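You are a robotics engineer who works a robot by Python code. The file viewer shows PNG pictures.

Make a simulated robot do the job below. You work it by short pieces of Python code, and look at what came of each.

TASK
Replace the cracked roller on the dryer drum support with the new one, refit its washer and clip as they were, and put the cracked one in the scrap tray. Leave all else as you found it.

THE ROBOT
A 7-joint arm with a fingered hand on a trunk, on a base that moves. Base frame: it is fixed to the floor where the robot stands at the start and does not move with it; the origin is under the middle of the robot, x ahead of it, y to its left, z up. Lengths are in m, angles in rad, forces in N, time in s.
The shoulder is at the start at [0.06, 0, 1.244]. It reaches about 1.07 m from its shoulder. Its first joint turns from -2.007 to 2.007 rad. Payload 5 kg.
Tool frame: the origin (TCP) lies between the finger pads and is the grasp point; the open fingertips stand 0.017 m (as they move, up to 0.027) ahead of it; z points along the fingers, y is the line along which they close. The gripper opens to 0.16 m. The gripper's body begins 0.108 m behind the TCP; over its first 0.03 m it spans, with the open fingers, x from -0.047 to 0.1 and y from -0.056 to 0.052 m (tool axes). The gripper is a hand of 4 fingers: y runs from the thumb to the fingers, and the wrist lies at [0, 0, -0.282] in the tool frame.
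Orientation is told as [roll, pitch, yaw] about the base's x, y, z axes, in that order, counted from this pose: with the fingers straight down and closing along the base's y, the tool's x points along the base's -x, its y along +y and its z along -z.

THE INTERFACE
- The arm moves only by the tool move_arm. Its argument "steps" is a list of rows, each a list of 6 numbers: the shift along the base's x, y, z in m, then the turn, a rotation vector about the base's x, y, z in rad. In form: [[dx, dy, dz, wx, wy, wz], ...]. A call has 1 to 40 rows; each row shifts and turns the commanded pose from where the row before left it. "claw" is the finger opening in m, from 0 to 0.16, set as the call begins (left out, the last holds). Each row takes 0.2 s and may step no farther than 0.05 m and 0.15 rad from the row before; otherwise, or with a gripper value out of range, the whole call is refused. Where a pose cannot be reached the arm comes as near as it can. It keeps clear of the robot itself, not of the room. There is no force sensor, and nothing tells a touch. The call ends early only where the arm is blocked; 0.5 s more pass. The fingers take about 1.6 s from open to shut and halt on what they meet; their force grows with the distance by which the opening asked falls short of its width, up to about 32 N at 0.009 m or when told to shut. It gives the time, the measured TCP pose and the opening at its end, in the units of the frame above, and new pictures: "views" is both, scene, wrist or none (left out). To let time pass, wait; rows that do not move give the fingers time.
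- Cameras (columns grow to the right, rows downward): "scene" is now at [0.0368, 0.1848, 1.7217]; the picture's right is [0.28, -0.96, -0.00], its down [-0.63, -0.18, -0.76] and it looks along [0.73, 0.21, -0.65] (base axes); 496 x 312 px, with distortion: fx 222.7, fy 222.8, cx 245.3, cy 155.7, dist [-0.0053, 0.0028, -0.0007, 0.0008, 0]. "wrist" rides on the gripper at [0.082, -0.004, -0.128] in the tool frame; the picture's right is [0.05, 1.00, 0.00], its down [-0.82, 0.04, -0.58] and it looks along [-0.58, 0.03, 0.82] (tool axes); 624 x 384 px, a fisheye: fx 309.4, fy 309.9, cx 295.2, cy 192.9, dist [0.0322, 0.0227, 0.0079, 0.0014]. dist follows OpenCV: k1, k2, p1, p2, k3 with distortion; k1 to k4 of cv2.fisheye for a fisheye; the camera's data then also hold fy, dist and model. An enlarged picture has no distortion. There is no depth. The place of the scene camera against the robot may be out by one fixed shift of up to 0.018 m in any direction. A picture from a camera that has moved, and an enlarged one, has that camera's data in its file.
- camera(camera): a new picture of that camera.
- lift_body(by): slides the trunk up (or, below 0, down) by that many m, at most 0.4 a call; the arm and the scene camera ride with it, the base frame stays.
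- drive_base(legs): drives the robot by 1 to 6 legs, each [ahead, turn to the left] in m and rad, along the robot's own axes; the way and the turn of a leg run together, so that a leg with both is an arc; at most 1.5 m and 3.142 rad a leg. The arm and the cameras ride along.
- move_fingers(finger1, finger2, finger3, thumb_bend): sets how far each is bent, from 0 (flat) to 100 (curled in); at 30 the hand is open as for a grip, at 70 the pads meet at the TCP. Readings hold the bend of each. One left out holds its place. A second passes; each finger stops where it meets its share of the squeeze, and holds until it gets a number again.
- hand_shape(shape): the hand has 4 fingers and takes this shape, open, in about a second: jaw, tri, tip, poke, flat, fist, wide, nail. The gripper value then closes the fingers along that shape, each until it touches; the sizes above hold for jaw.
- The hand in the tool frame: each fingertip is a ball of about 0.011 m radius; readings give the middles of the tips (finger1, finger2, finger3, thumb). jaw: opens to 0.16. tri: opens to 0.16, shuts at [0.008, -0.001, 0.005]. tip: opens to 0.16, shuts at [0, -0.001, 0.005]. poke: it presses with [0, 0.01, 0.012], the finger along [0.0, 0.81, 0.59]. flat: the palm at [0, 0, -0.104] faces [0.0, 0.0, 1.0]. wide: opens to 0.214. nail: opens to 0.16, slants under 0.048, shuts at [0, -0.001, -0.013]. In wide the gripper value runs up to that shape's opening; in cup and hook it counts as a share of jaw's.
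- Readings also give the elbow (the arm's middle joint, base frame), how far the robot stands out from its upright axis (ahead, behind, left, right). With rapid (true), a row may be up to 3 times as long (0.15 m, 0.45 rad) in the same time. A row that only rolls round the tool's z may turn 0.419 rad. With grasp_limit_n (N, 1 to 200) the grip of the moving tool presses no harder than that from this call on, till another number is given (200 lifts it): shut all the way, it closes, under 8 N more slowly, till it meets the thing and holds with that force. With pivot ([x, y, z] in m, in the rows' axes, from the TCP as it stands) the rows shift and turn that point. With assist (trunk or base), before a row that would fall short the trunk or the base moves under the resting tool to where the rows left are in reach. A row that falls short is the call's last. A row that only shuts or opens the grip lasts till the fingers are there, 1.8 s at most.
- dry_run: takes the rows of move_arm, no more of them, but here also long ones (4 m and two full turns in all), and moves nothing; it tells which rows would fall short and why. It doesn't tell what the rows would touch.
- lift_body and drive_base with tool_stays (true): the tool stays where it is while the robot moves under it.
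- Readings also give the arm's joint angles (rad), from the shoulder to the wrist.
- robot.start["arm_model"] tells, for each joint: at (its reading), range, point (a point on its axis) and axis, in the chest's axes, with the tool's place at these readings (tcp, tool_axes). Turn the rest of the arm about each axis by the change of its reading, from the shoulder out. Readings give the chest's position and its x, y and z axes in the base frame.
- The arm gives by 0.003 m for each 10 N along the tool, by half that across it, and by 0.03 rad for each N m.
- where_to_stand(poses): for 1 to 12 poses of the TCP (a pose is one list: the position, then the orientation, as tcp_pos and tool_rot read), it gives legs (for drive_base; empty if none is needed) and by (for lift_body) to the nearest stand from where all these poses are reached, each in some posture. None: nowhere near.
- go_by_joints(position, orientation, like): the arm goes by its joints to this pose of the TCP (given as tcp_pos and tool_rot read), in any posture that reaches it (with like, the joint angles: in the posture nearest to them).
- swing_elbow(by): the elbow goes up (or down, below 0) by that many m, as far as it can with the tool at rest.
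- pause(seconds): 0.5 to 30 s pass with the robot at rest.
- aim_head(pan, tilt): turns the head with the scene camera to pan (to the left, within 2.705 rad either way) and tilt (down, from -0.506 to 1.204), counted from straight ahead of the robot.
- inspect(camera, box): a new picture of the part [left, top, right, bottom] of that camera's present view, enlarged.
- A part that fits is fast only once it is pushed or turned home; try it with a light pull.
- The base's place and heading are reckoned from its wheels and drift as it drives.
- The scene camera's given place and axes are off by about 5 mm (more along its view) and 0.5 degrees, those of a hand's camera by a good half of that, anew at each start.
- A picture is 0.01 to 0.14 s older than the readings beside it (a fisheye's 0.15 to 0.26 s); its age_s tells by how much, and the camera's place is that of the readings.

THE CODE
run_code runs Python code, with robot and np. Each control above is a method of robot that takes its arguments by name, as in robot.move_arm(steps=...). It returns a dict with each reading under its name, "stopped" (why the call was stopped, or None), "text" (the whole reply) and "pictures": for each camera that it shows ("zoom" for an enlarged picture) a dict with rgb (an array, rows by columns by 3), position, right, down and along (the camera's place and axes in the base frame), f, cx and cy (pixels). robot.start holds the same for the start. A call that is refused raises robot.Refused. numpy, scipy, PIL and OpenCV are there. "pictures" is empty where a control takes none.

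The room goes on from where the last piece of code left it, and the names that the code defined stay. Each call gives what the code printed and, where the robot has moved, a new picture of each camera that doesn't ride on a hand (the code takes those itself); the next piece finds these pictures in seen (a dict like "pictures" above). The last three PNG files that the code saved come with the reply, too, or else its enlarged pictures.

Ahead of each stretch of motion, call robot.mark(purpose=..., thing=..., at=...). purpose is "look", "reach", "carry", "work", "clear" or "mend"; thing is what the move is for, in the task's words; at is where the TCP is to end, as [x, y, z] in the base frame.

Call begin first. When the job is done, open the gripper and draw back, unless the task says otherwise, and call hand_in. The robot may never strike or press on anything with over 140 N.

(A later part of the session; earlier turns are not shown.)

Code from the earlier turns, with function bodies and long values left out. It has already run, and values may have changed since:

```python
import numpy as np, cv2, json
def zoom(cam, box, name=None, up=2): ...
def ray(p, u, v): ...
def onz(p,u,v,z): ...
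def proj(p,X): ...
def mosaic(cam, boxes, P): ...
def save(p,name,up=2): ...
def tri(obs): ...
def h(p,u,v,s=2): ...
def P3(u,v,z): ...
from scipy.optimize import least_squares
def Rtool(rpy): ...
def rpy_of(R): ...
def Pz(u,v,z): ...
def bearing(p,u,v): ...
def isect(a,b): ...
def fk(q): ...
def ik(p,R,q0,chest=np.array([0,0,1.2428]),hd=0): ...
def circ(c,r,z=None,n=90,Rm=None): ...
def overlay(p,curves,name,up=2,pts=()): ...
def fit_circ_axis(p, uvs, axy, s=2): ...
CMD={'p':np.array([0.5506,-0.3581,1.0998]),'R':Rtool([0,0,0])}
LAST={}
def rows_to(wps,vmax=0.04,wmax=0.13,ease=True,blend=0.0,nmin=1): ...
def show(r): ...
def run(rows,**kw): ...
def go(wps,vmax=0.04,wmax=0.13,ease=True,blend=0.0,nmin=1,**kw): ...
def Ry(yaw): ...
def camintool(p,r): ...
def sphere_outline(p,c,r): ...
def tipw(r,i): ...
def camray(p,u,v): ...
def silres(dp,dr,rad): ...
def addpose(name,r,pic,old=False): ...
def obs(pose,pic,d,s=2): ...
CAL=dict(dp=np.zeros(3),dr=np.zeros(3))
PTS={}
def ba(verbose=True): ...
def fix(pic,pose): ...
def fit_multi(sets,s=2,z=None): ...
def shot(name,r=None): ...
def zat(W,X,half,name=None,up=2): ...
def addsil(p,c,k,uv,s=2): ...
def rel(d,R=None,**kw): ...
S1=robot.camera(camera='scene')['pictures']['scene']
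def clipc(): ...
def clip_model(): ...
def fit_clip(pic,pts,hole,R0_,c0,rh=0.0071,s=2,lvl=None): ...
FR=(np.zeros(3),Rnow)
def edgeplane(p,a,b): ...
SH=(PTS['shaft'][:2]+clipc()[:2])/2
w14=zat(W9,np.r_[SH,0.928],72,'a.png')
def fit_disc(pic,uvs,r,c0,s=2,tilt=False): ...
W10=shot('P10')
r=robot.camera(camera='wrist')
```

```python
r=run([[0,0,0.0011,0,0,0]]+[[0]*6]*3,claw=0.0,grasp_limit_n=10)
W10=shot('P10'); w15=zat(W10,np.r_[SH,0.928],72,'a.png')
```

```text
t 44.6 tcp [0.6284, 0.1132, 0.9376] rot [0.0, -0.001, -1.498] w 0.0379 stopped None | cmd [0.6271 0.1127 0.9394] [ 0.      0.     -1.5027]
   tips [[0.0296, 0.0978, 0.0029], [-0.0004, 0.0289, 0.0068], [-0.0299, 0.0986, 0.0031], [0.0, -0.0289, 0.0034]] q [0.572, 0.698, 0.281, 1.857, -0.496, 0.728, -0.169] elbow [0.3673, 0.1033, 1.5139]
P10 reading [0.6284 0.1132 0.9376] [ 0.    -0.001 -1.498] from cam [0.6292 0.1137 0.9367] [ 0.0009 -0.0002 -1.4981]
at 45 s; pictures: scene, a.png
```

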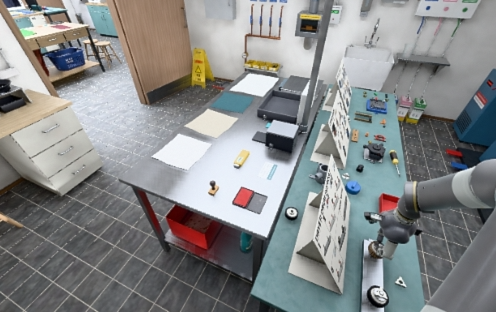

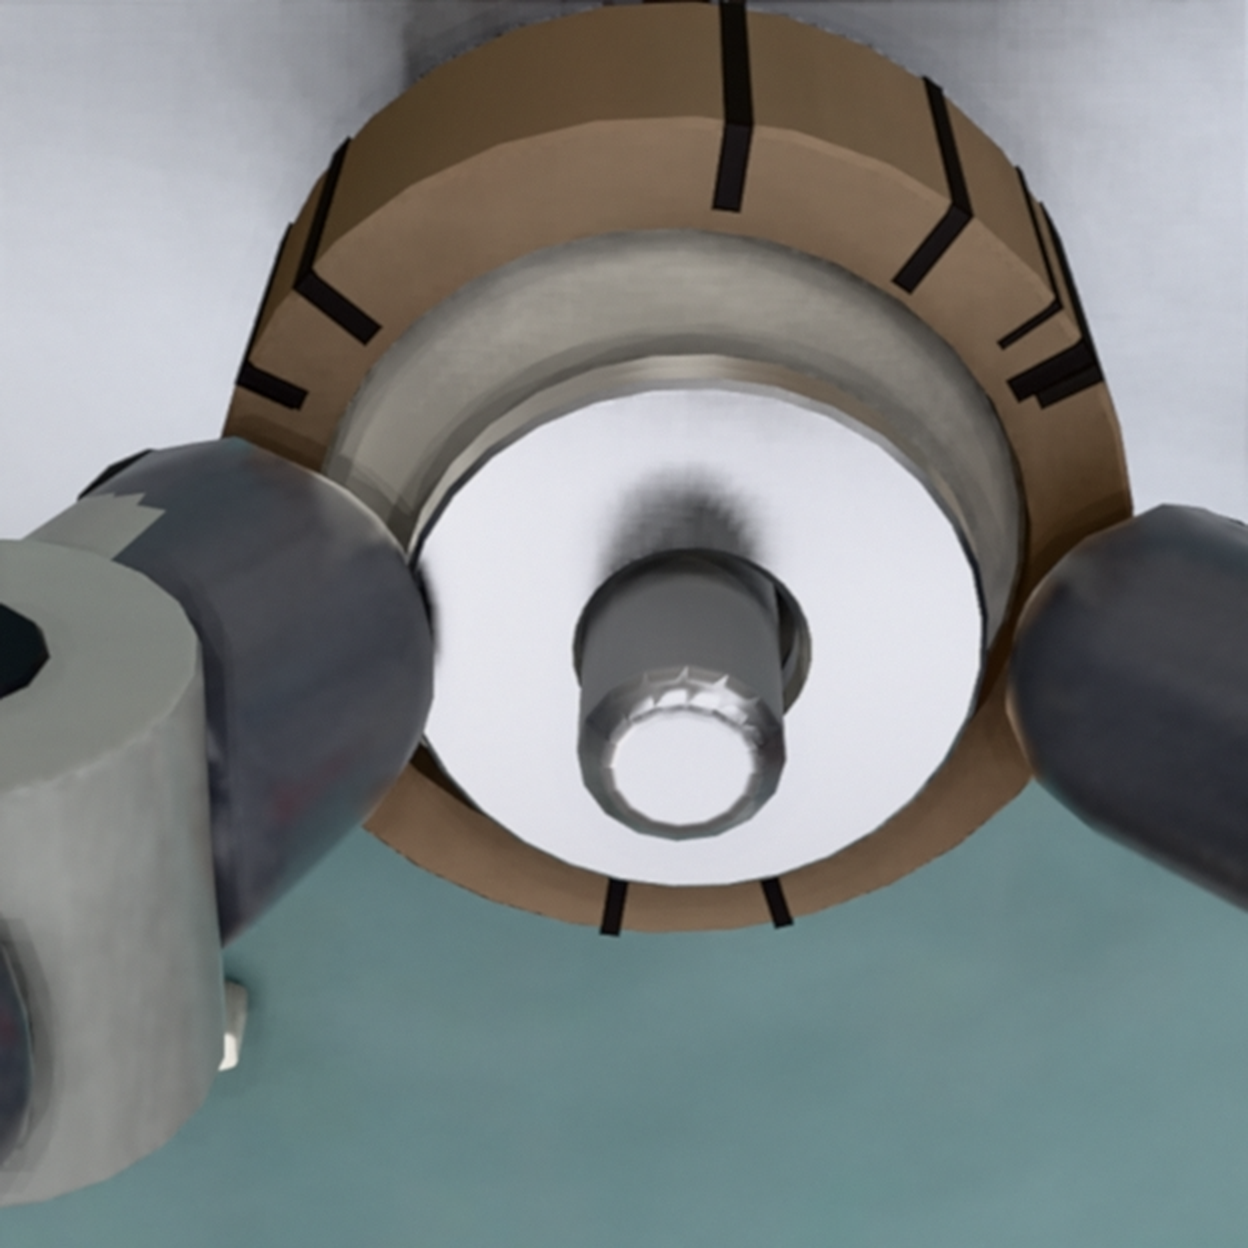

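```python
r=run([[0,0,0.001,0,0,0]]+[[0]*6]*3)
W10=shot('P10'); w15=zat(W10,np.r_[SH,0.928],72,'a.png')
```

```text
t 45.8 tcp [0.6289, 0.1133, 0.9391] rot [-0.001, -0.001, -1.498] w 0.0354 stopped None | cmd [0.6271 0.1127 0.9404] [ 0.      0.     -1.5027]
   tips [[0.0303, 0.0949, 0.0053], [-0.0004, 0.0281, 0.0063], [-0.0304, 0.095, 0.005], [0.0006, -0.0293, 0.0035]] q [0.572, 0.696, 0.281, 1.857, -0.496, 0.733, -0.171] elbow [0.3668, 0.0978, 1.5134]
P10 reading [0.6289 0.1133 0.9391] [-0.001 -0.001 -1.498] from cam [0.6272 0.1126 0.9381] [-0.0017  0.0009 -1.4997]
at 46 s; pictures: scene, a.png
```

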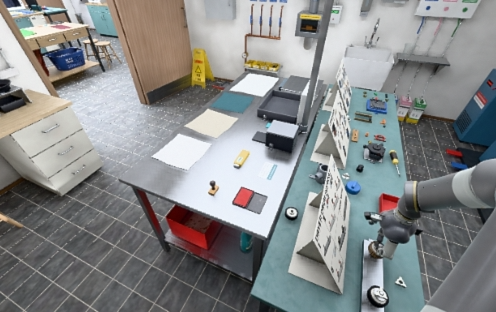

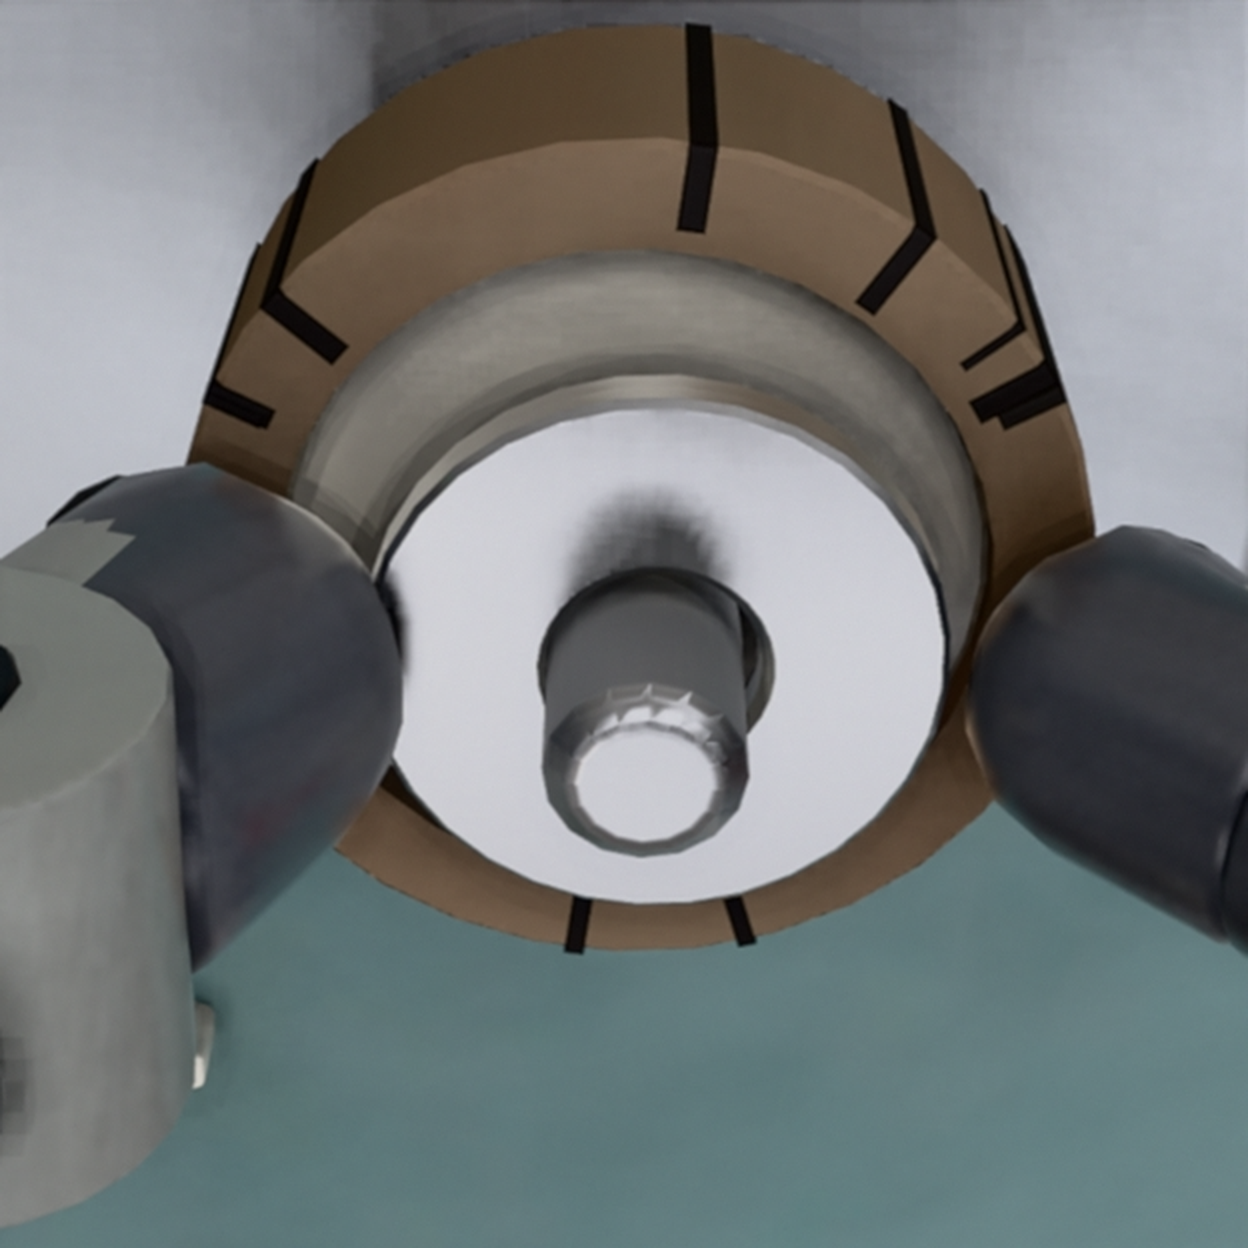

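```python
pf=fix(w15,FR)
print('washer',fit_disc(pf,[(390,575),(430,495),(655,408),(850,475),(944,660),(875,815),(645,902),(440,815)],0.0176,[0,0,-0.006]))
print('washer P9',fit_disc(fix(w14,FR),[(364,650),(430,485),(660,400),(860,470),(949,640),(880,810),(650,899),(440,810)],0.0176,[0,0,-0.006]))
for nm,pp,uv,z in (('now',pf,(645,780),0.9423-0.9386),('P9',fix(w14,FR),(649,783),0.9423-0.9344)):
    print(nm,'shaft from tcp',onz(*h(pp,*uv),z)*1000)
print('tyre',fit_disc(pf,[(650,137),(450,180),(850,185),(1085,450),(900,875),(650,950),(380,880),(215,385)],0.0296,[0,0,-0.02]))
print('tyre P9',fit_disc(fix(w14,FR),[(660,125),(450,175),(860,170),(1112,440),(900,885),(650,946),(380,870),(228,372)],0.0296,[0,0,-0.02]))
s1=zat(S1,np.r_[SH,0.93],14,'b.png')
w16=zoom('wrist',[300,130,380,210],'a.png')
print(LAST['text'])
```

```text
washer (array([-0.975 ,  0.0063, -7.5865]), array([-0.0001, -0.    ]), np.float64(0.37))
washer P9 (array([ 0.0911, -0.0312, -4.4274]), array([-0.0003, -0.0001]), np.float64(0.32))
now shaft from tcp [-1.6173 -0.7668  3.7   ]
P9 shaft from tcp [-0.4252 -0.4565  7.9   ]
tyre (array([ -2.1334,  -0.0688, -18.2416]), array([ 0.0002, -0.0001]), np.float64(0.3))
tyre P9 (array([  0.1445,  -0.1238, -14.9279]), array([ 0.0001, -0.0002]), np.float64(0.23))
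t: 45.8
tcp_pos: [0.6289, 0.1133, 0.9391]
tool_rot: [-0.001, -0.001, -1.498]
gripper_width: 0.0354
shape: tip
bend: [27.0, 61.0, 27.0, 61.0]
fingertips: [[0.0303, 0.0949, 0.0053], [-0.0004, 0.0281, 0.0063], [-0.0304, 0.095, 0.005], [0.0006, -0.0293, 0.0035]]
joint angles: [0.572, 0.696, 0.281, 1.857, -0.496, 0.733, -0.171]
elbow: [0.3668, 0.0978, 1.5134]
joints allow a turn about the tool's z of: [4.887, -3.142]
trunk travel left (down, up): [-0.852, 0.138]
robot x, y, heading: [0.042, 0.183, 0.195]
stands out: [0.671, 0.302, 0.345, 0.345]
chest position: [0.0456, 0.1819, 1.2439]
chest axes: [[0.9811, 0.1936, -0.0002], [-0.1936, 0.9811, 0.0001], [0.0002, 0.0, 1.0]]
head pan, tilt: [0.286, 0.712]
at 46 s; pictures: b.png, a.png
```

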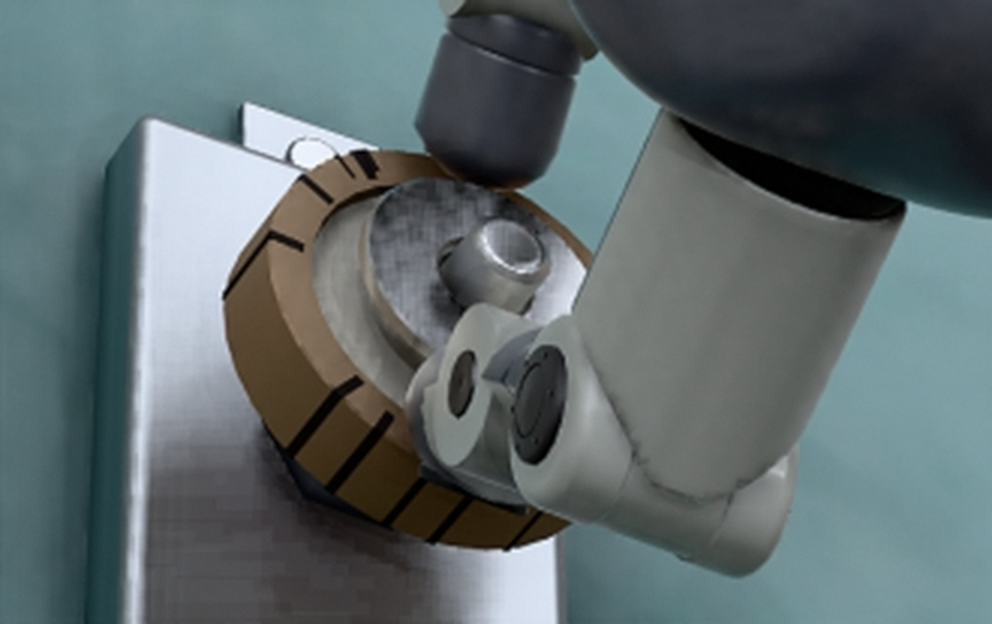

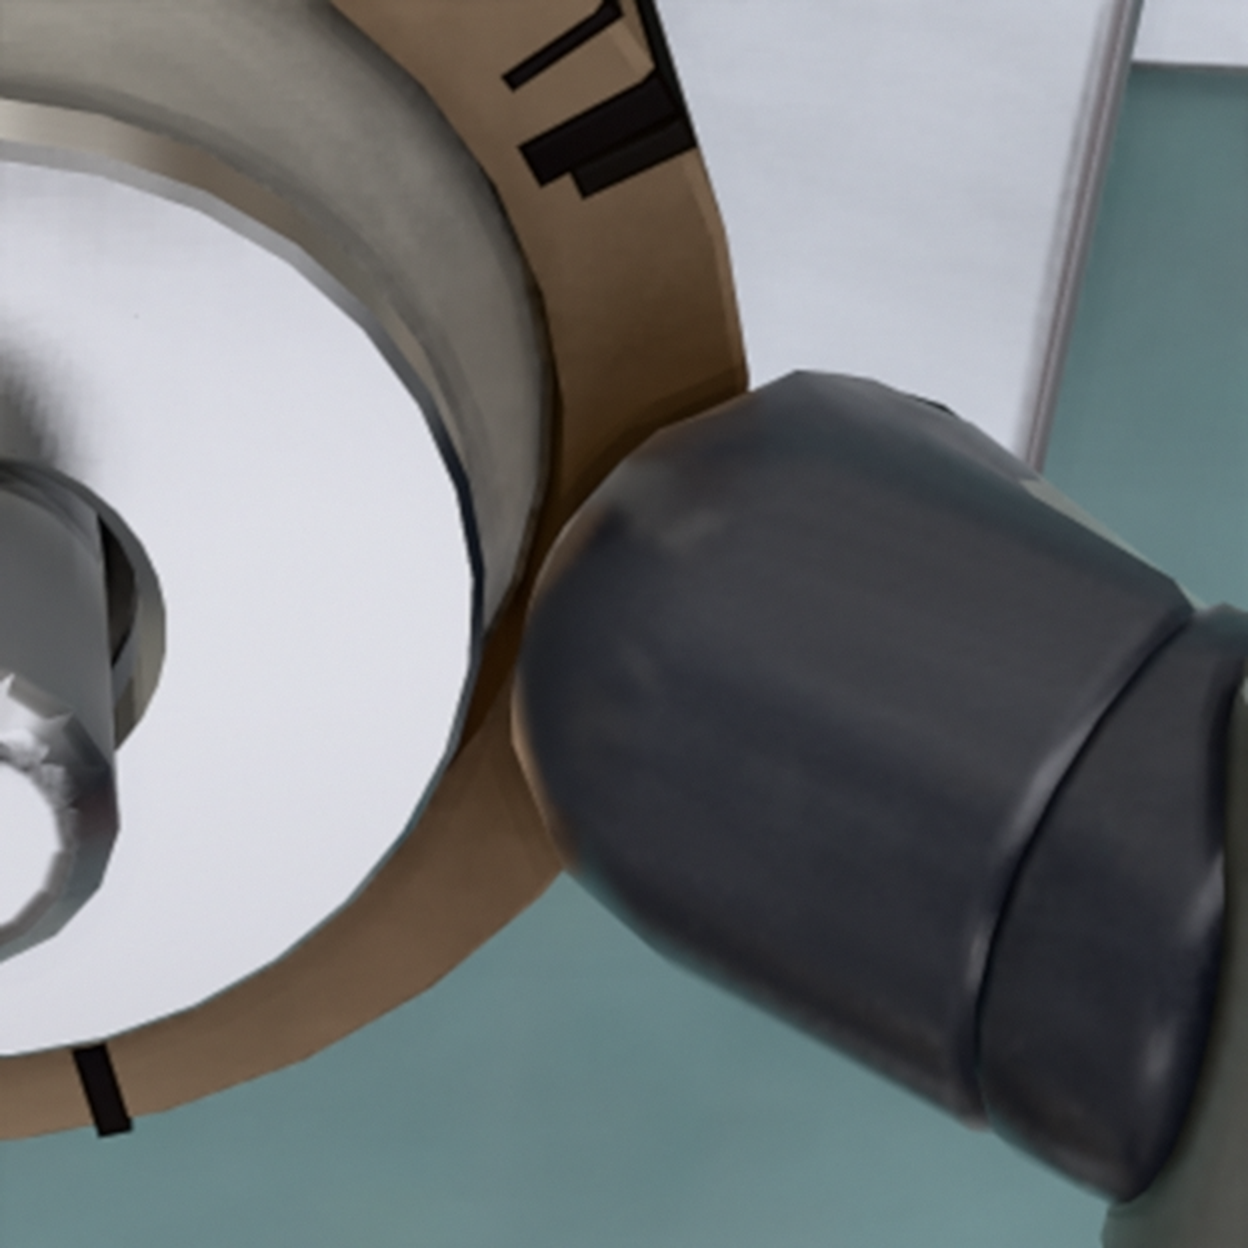

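```python
r=run([[-0.0005,0,0.0007,0,0,0]]+[[0]*6]*3,claw=0.0,grasp_limit_n=16)
W10=shot('P10'); w15=zoom('wrist',[225,90,375,240],'a.png')
```

```text
t 46.6 tcp [0.6285, 0.1137, 0.9394] rot [-0.001, -0.001, -1.498] w 0.0336 stopped None | cmd [0.6266 0.1127 0.9411] [ 0.      0.     -1.5027]
   tips [[0.0303, 0.0949, 0.0053], [-0.0004, 0.0289, 0.0076], [-0.0304, 0.095, 0.005], [0.0002, -0.0286, 0.0039]] q [0.574, 0.695, 0.281, 1.859, -0.496, 0.733, -0.173] elbow [0.3653, 0.0999, 1.5189]
P10 reading [0.6285 0.1137 0.9394] [-0.001 -0.001 -1.498] from cam [0.6263 0.1121 0.9391] [-0.0014  0.0017 -1.4978]
at 47 s; pictures: scene, a.png
```

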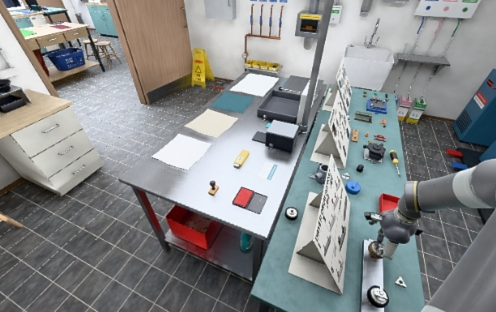

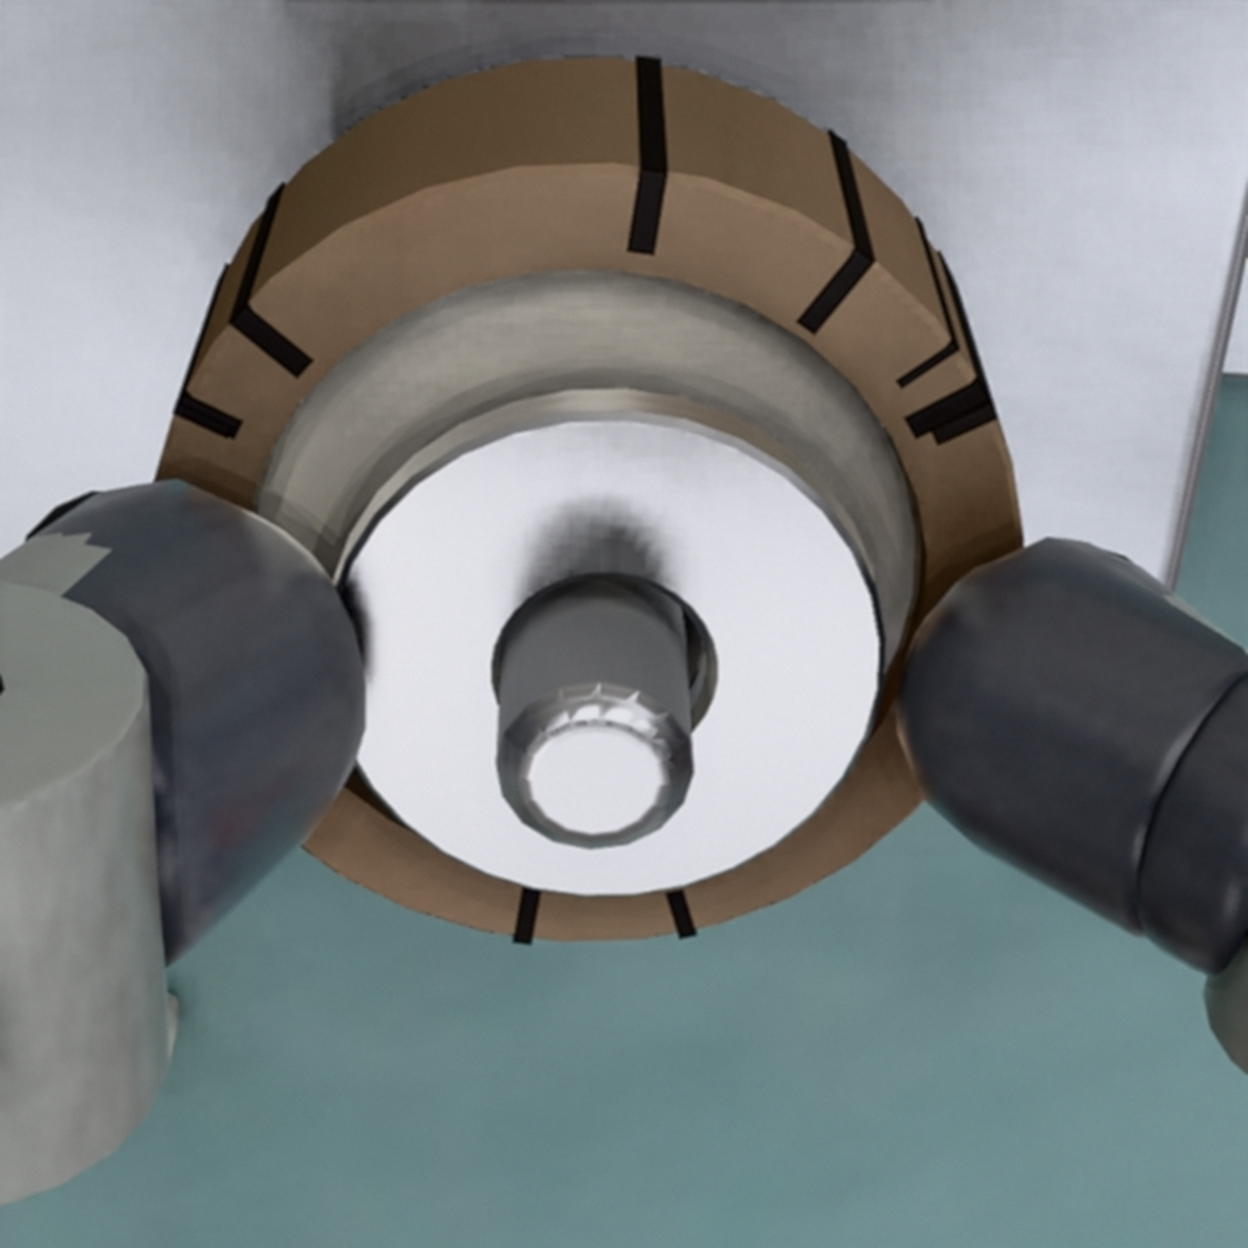

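```python
robot.mark(purpose='mend',thing='washer (finger caught on the tyre)',at=CMD['p'].tolist())
r=run([[0]*6],claw=0.044)
w15=zoom('wrist',[225,90,375,240],'a.png')
```

```text
t 47.6 tcp [0.6268, 0.1126, 0.9412] rot [-0.001, -0.001, -1.498] w 0.044 stopped None | cmd [0.6266 0.1127 0.9411] [ 0.      0.     -1.5027]
   tips [[0.0299, 0.1232, -0.013], [0.0004, 0.0328, 0.0056], [-0.0304, 0.1224, -0.0127], [-0.0002, -0.035, 0.0043]] q [0.574, 0.691, 0.283, 1.859, -0.496, 0.737, -0.175] elbow [0.3625, 0.0995, 1.518]
at 48 s; pictures: scene, a.png
```

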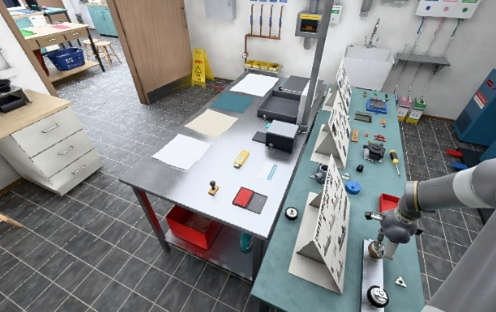

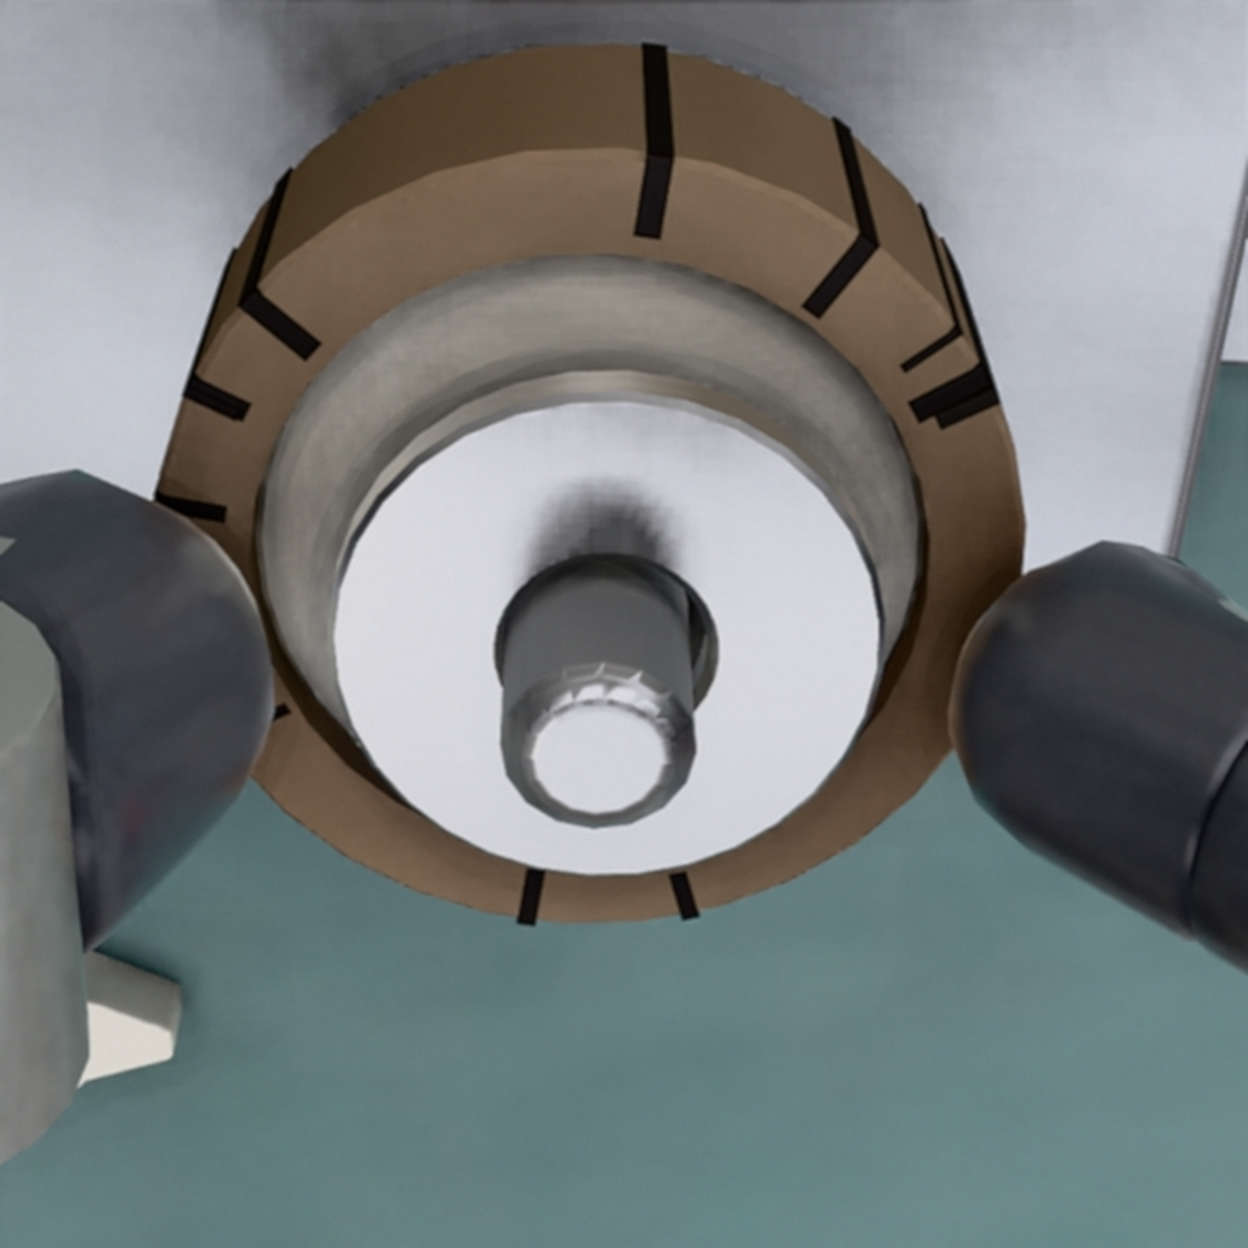

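```python
robot.mark(purpose='reach',thing='washer on the cracked roller',at=(CMD['p']+[0.0005,0,-0.0026]).tolist())
r=run([[0.0005,0,-0.0026,0,0,0],[0]*6])
r=run([[0]*6],claw=0.0,grasp_limit_n=6)
W10=shot('P10'); w15=zoom('wrist',[225,90,375,240],'a.png')
```

```text
t 48.1 tcp [0.6283, 0.1137, 0.9387] rot [-0.002, -0.001, -1.5] w 0.044 stopped None | cmd [0.6271 0.1127 0.9385] [ 0.      0.     -1.5027]
   tips [[0.0299, 0.1232, -0.013], [0.0004, 0.0328, 0.0056], [-0.0304, 0.1224, -0.0127], [-0.0002, -0.035, 0.0043]] q [0.572, 0.698, 0.281, 1.855, -0.496, 0.735, -0.173] elbow [0.3664, 0.1031, 1.5142]
t 49.4 tcp [0.6282, 0.1136, 0.939] rot [0.001, 0.0, -1.499] w 0.0333 stopped None | cmd [0.6271 0.1127 0.9385] [ 0.      0.     -1.5027]
   tips [[0.0303, 0.1118, -0.0036], [-0.0005, 0.0277, 0.0068], [-0.0306, 0.1126, -0.0036], [0.0003, -0.0298, 0.0043]] q [0.572, 0.696, 0.281, 1.857, -0.496, 0.731, -0.171] elbow [0.3667, 0.1049, 1.5154]
P10 reading [0.6282 0.1136 0.939 ] [ 0.001  0.    -1.499] from cam [0.6279 0.1125 0.9375] [ 0.0001  0.0017 -1.4983]
at 49 s; pictures: scene, a.png
```

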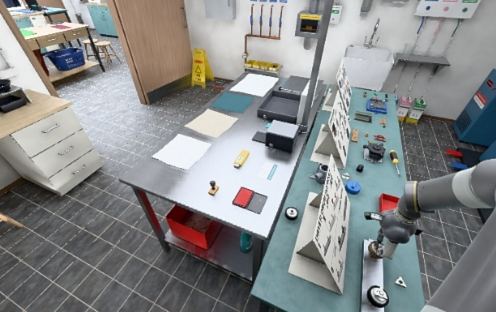

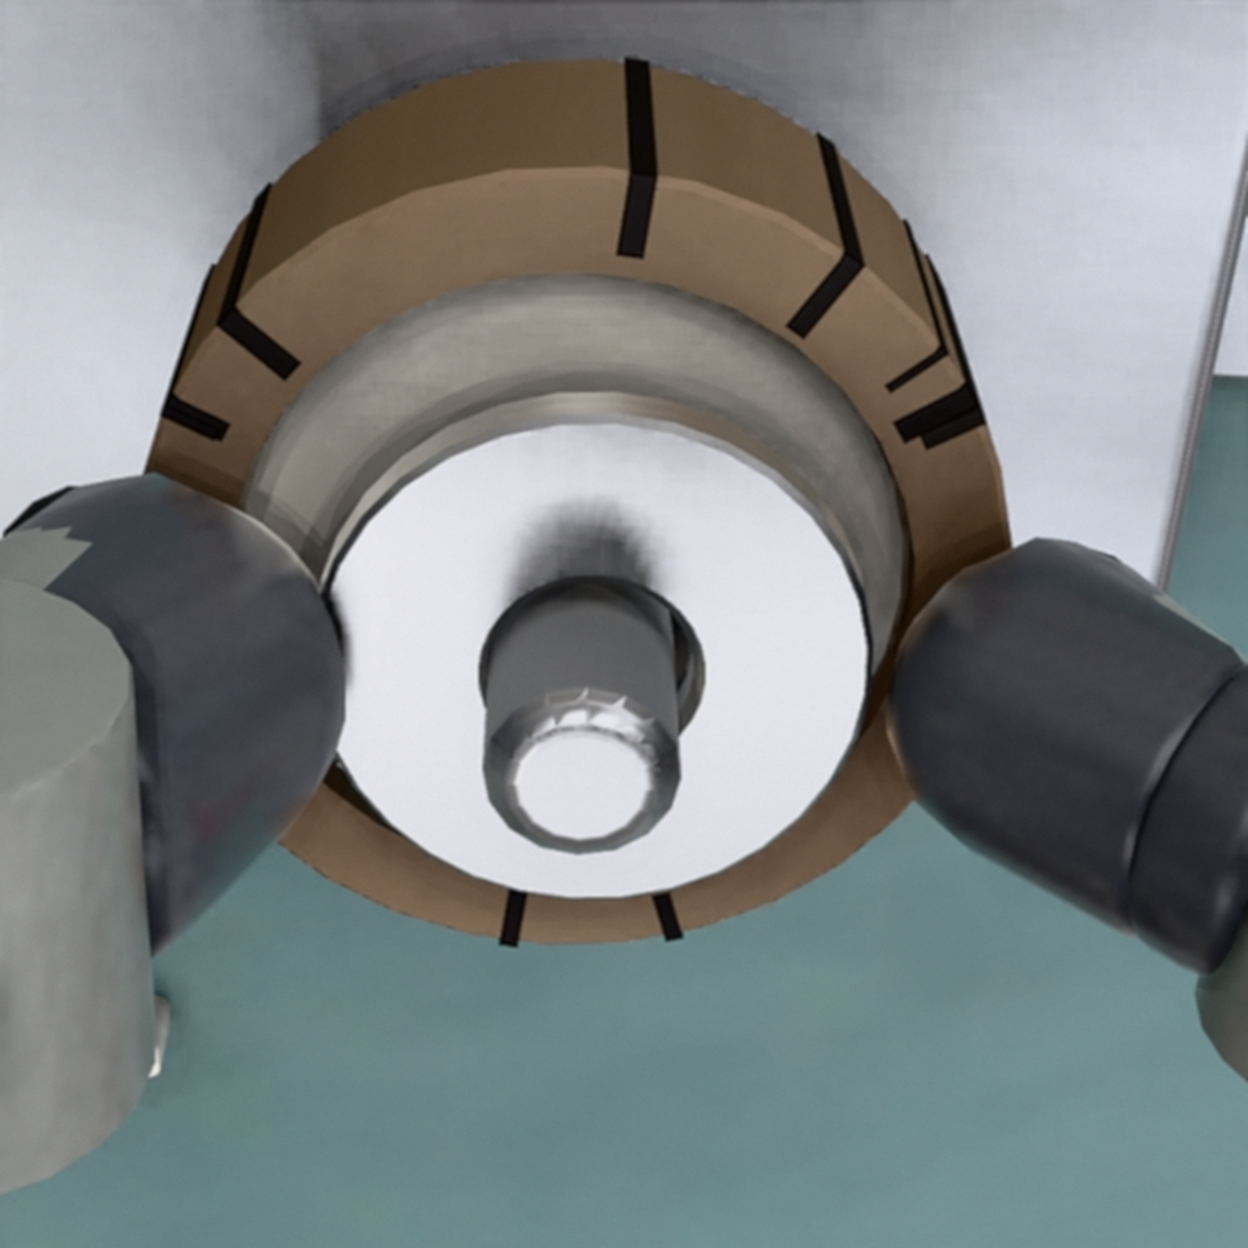

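```python
r=run([[-0.0015,0,0,0,0,0],[0]*6,[0]*6])
W10=shot('P10'); w15=zoom('wrist',[225,90,375,240],'a.png')
```

```text
t 50.5 tcp [0.6281, 0.1105, 0.9394] rot [0.002, 0.0, -1.5] w 0.0337 stopped None | cmd [0.6256 0.1127 0.9385] [ 0.      0.     -1.5027]
   tips [[0.0299, 0.0975, 0.0027], [-0.0005, 0.0277, 0.0068], [-0.0304, 0.0957, 0.0042], [-0.0001, -0.0286, 0.0042]] q [0.574, 0.695, 0.281, 1.859, -0.494, 0.728, -0.171] elbow [0.3629, 0.105, 1.516]
P10 reading [0.6281 0.1105 0.9394] [ 0.002 -0.    -1.5  ] from cam [0.627  0.1109 0.9383] [ 0.0011  0.0012 -1.4989]
at 51 s; pictures: scene, a.png
```

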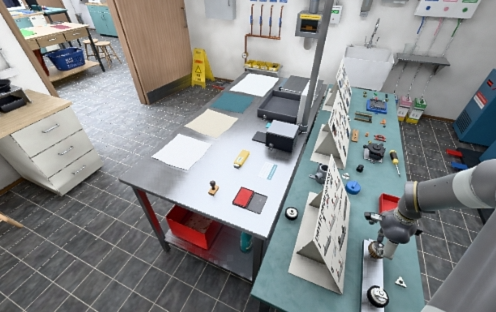

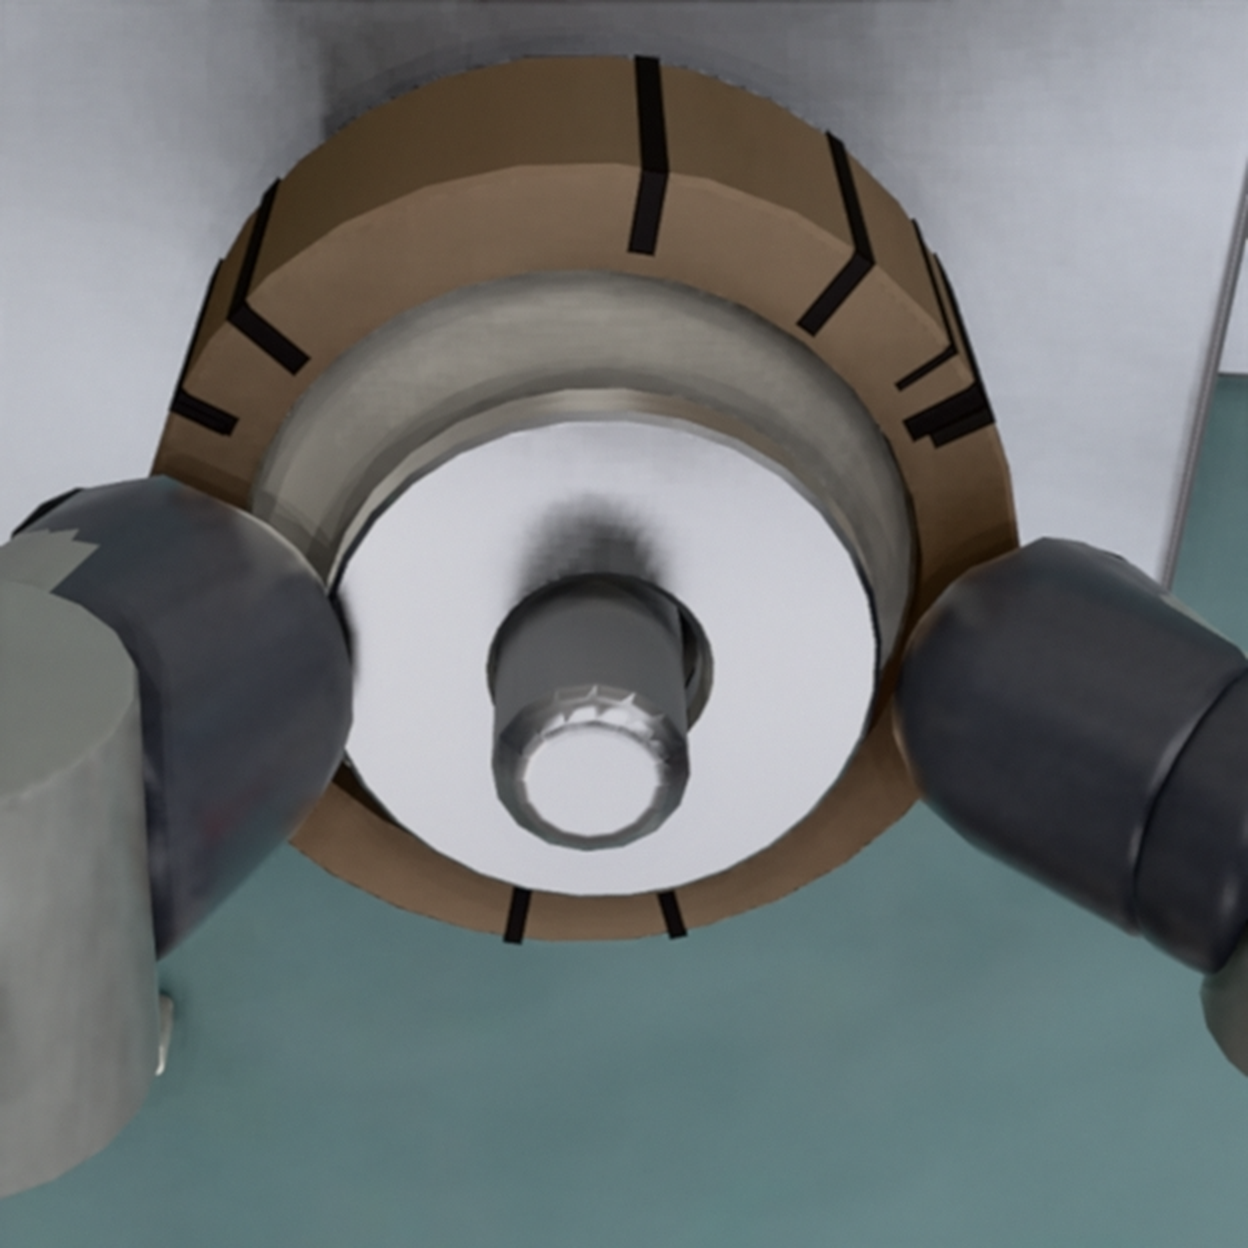

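```python
robot.mark(purpose='mend',thing='washer: change to the nail pinch',at=[0.6267,0.1127,0.9465])
show(robot.hand_shape(shape='nail'))
r=run([[0.0011,0,0.008,0,0,0]]+[[0]*6]*5,claw=0.046)
print(r['text'])
W11=shot('P11'); save(W11,'b.png'); w17=zoom('wrist',[200,90,400,260],'a.png')
s1=zat(S1,np.r_[SH,0.94],18,'c.png')
```

```text
t 51.7 tcp [0.6269, 0.1128, 0.9384] rot [-0.001, 0.0, -1.5] w 0.1598 stopped None | cmd [0.6256 0.1127 0.9385] [ 0.      0.     -1.5027]
   tips [[0.0303, 0.1204, -0.012], [-0.0003, 0.0873, 0.0076], [-0.0299, 0.1224, -0.0125], [0.0002, -0.0879, 0.0061]] q [0.574, 0.696, 0.281, 1.859, -0.496, 0.733, -0.173] elbow [0.3629, 0.105, 1.516]
t 53.4 tcp [0.6269, 0.1123, 0.9469] rot [-0.001, 0.0, -1.5] w 0.0692 stopped None | cmd [0.6267 0.1127 0.9465] [ 0.      0.     -1.5027]
   tips [[0.0306, 0.1199, -0.0101], [-0.0001, 0.035, -0.009], [-0.03, 0.1246, -0.0149], [0.0002, -0.0567, 0.004]] q [0.578, 0.681, 0.284, 1.859, -0.494, 0.749, -0.183] elbow [0.3628, 0.1019, 1.521]
t: 53.4
tcp_pos: [0.6269, 0.1123, 0.9469]
tool_rot: [-0.001, 0.0, -1.5]
gripper_width: 0.0692
shape: nail
bend: [5.0, 61.0, 2.0, 48.0]
fingertips: [[0.0306, 0.1199, -0.0101], [-0.0001, 0.035, -0.009], [-0.03, 0.1246, -0.0149], [0.0002, -0.0567, 0.004]]
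joint angles: [0.578, 0.681, 0.284, 1.859, -0.494, 0.749, -0.183]
elbow: [0.3628, 0.1019, 1.521]
joints allow a turn about the tool's z of: [4.887, -3.142]
trunk travel left (down, up): [-0.852, 0.138]
robot x, y, heading: [0.042, 0.183, 0.195]
stands out: [0.696, 0.302, 0.345, 0.345]
chest position: [0.0455, 0.182, 1.2439]
chest axes: [[0.9811, 0.1936, -0.0001], [-0.1936, 0.9811, 0.0], [0.0001, 0.0, 1.0]]
head pan, tilt: [0.286, 0.712]
P11 reading [0.6269 0.1123 0.9469] [-0.001  0.    -1.5  ] from cam [0.6273 0.1105 0.9459] [-0.0034  0.0007 -1.5002]
at 54 s; pictures: scene, b.png, a.png, c.png
```

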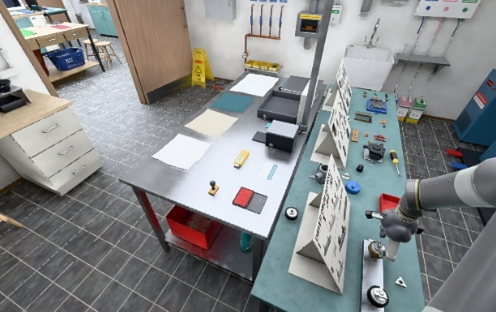

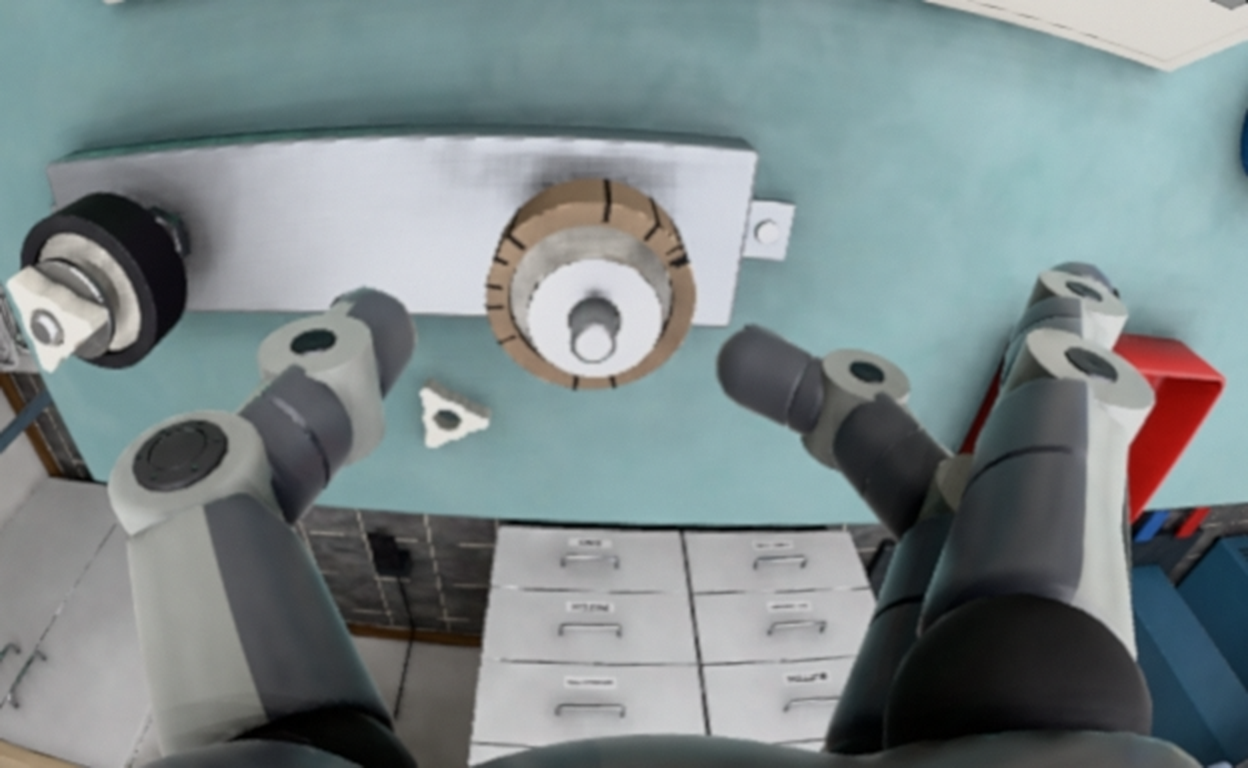

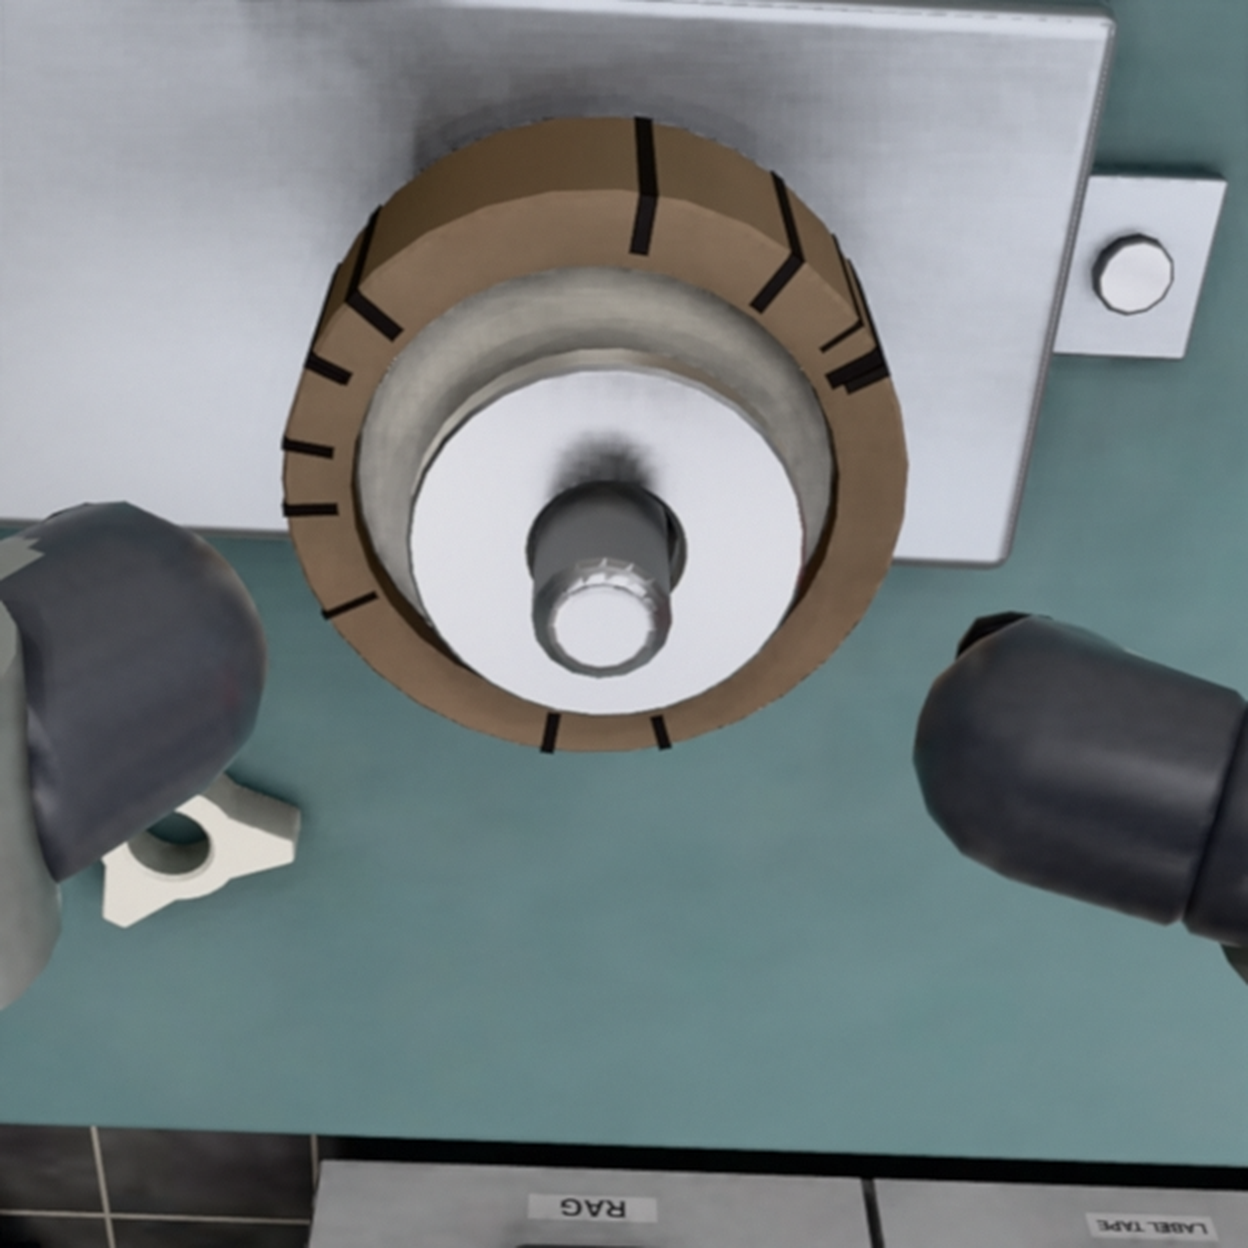

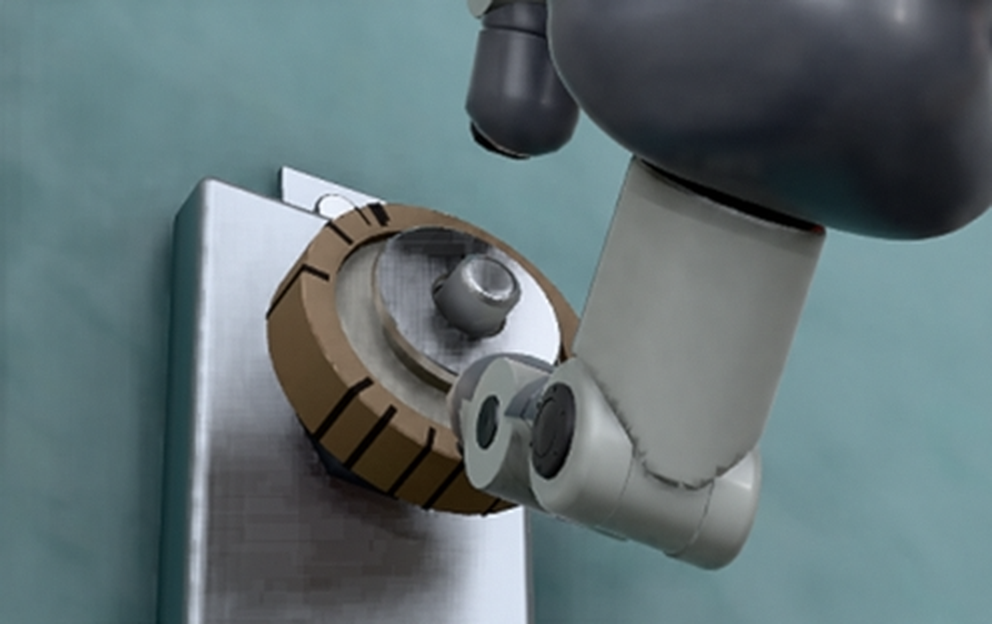

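```python
robot.mark(purpose='reach',thing='washer on the cracked roller',at=[0.6267,0.1127,0.924])
r=run([[0]*6]*2+[[0,0,-0.004,0,0,0]]*3+[[0,0,-0.002,0,0,0],[0]*6])
W11=shot('P11'); w17=zoom('wrist',[200,100,400,260],'a.png')
s1=zat(S1,np.r_[SH,0.935],16,'c.png')
```

```text
t 55.7 tcp [0.6281, 0.1126, 0.9339] rot [-0.001, 0.0, -1.5] w 0.0472 stopped None | cmd [0.6267 0.1127 0.9325] [ 0.      0.     -1.5027]
   tips [[0.0306, 0.1225, -0.0137], [0.0005, 0.0332, -0.0112], [-0.03, 0.1246, -0.0149], [0.0, -0.036, -0.0127]] q [0.571, 0.705, 0.274, 1.861, -0.494, 0.717, -0.168] elbow [0.3689, 0.1013, 1.5139]
P11 reading [0.6281 0.1126 0.9339] [-0.001  0.    -1.5  ] from cam [0.6265 0.1105 0.9329] [-0.0016  0.0003 -1.4988]
at 56 s; pictures: scene, a.png, c.png
```

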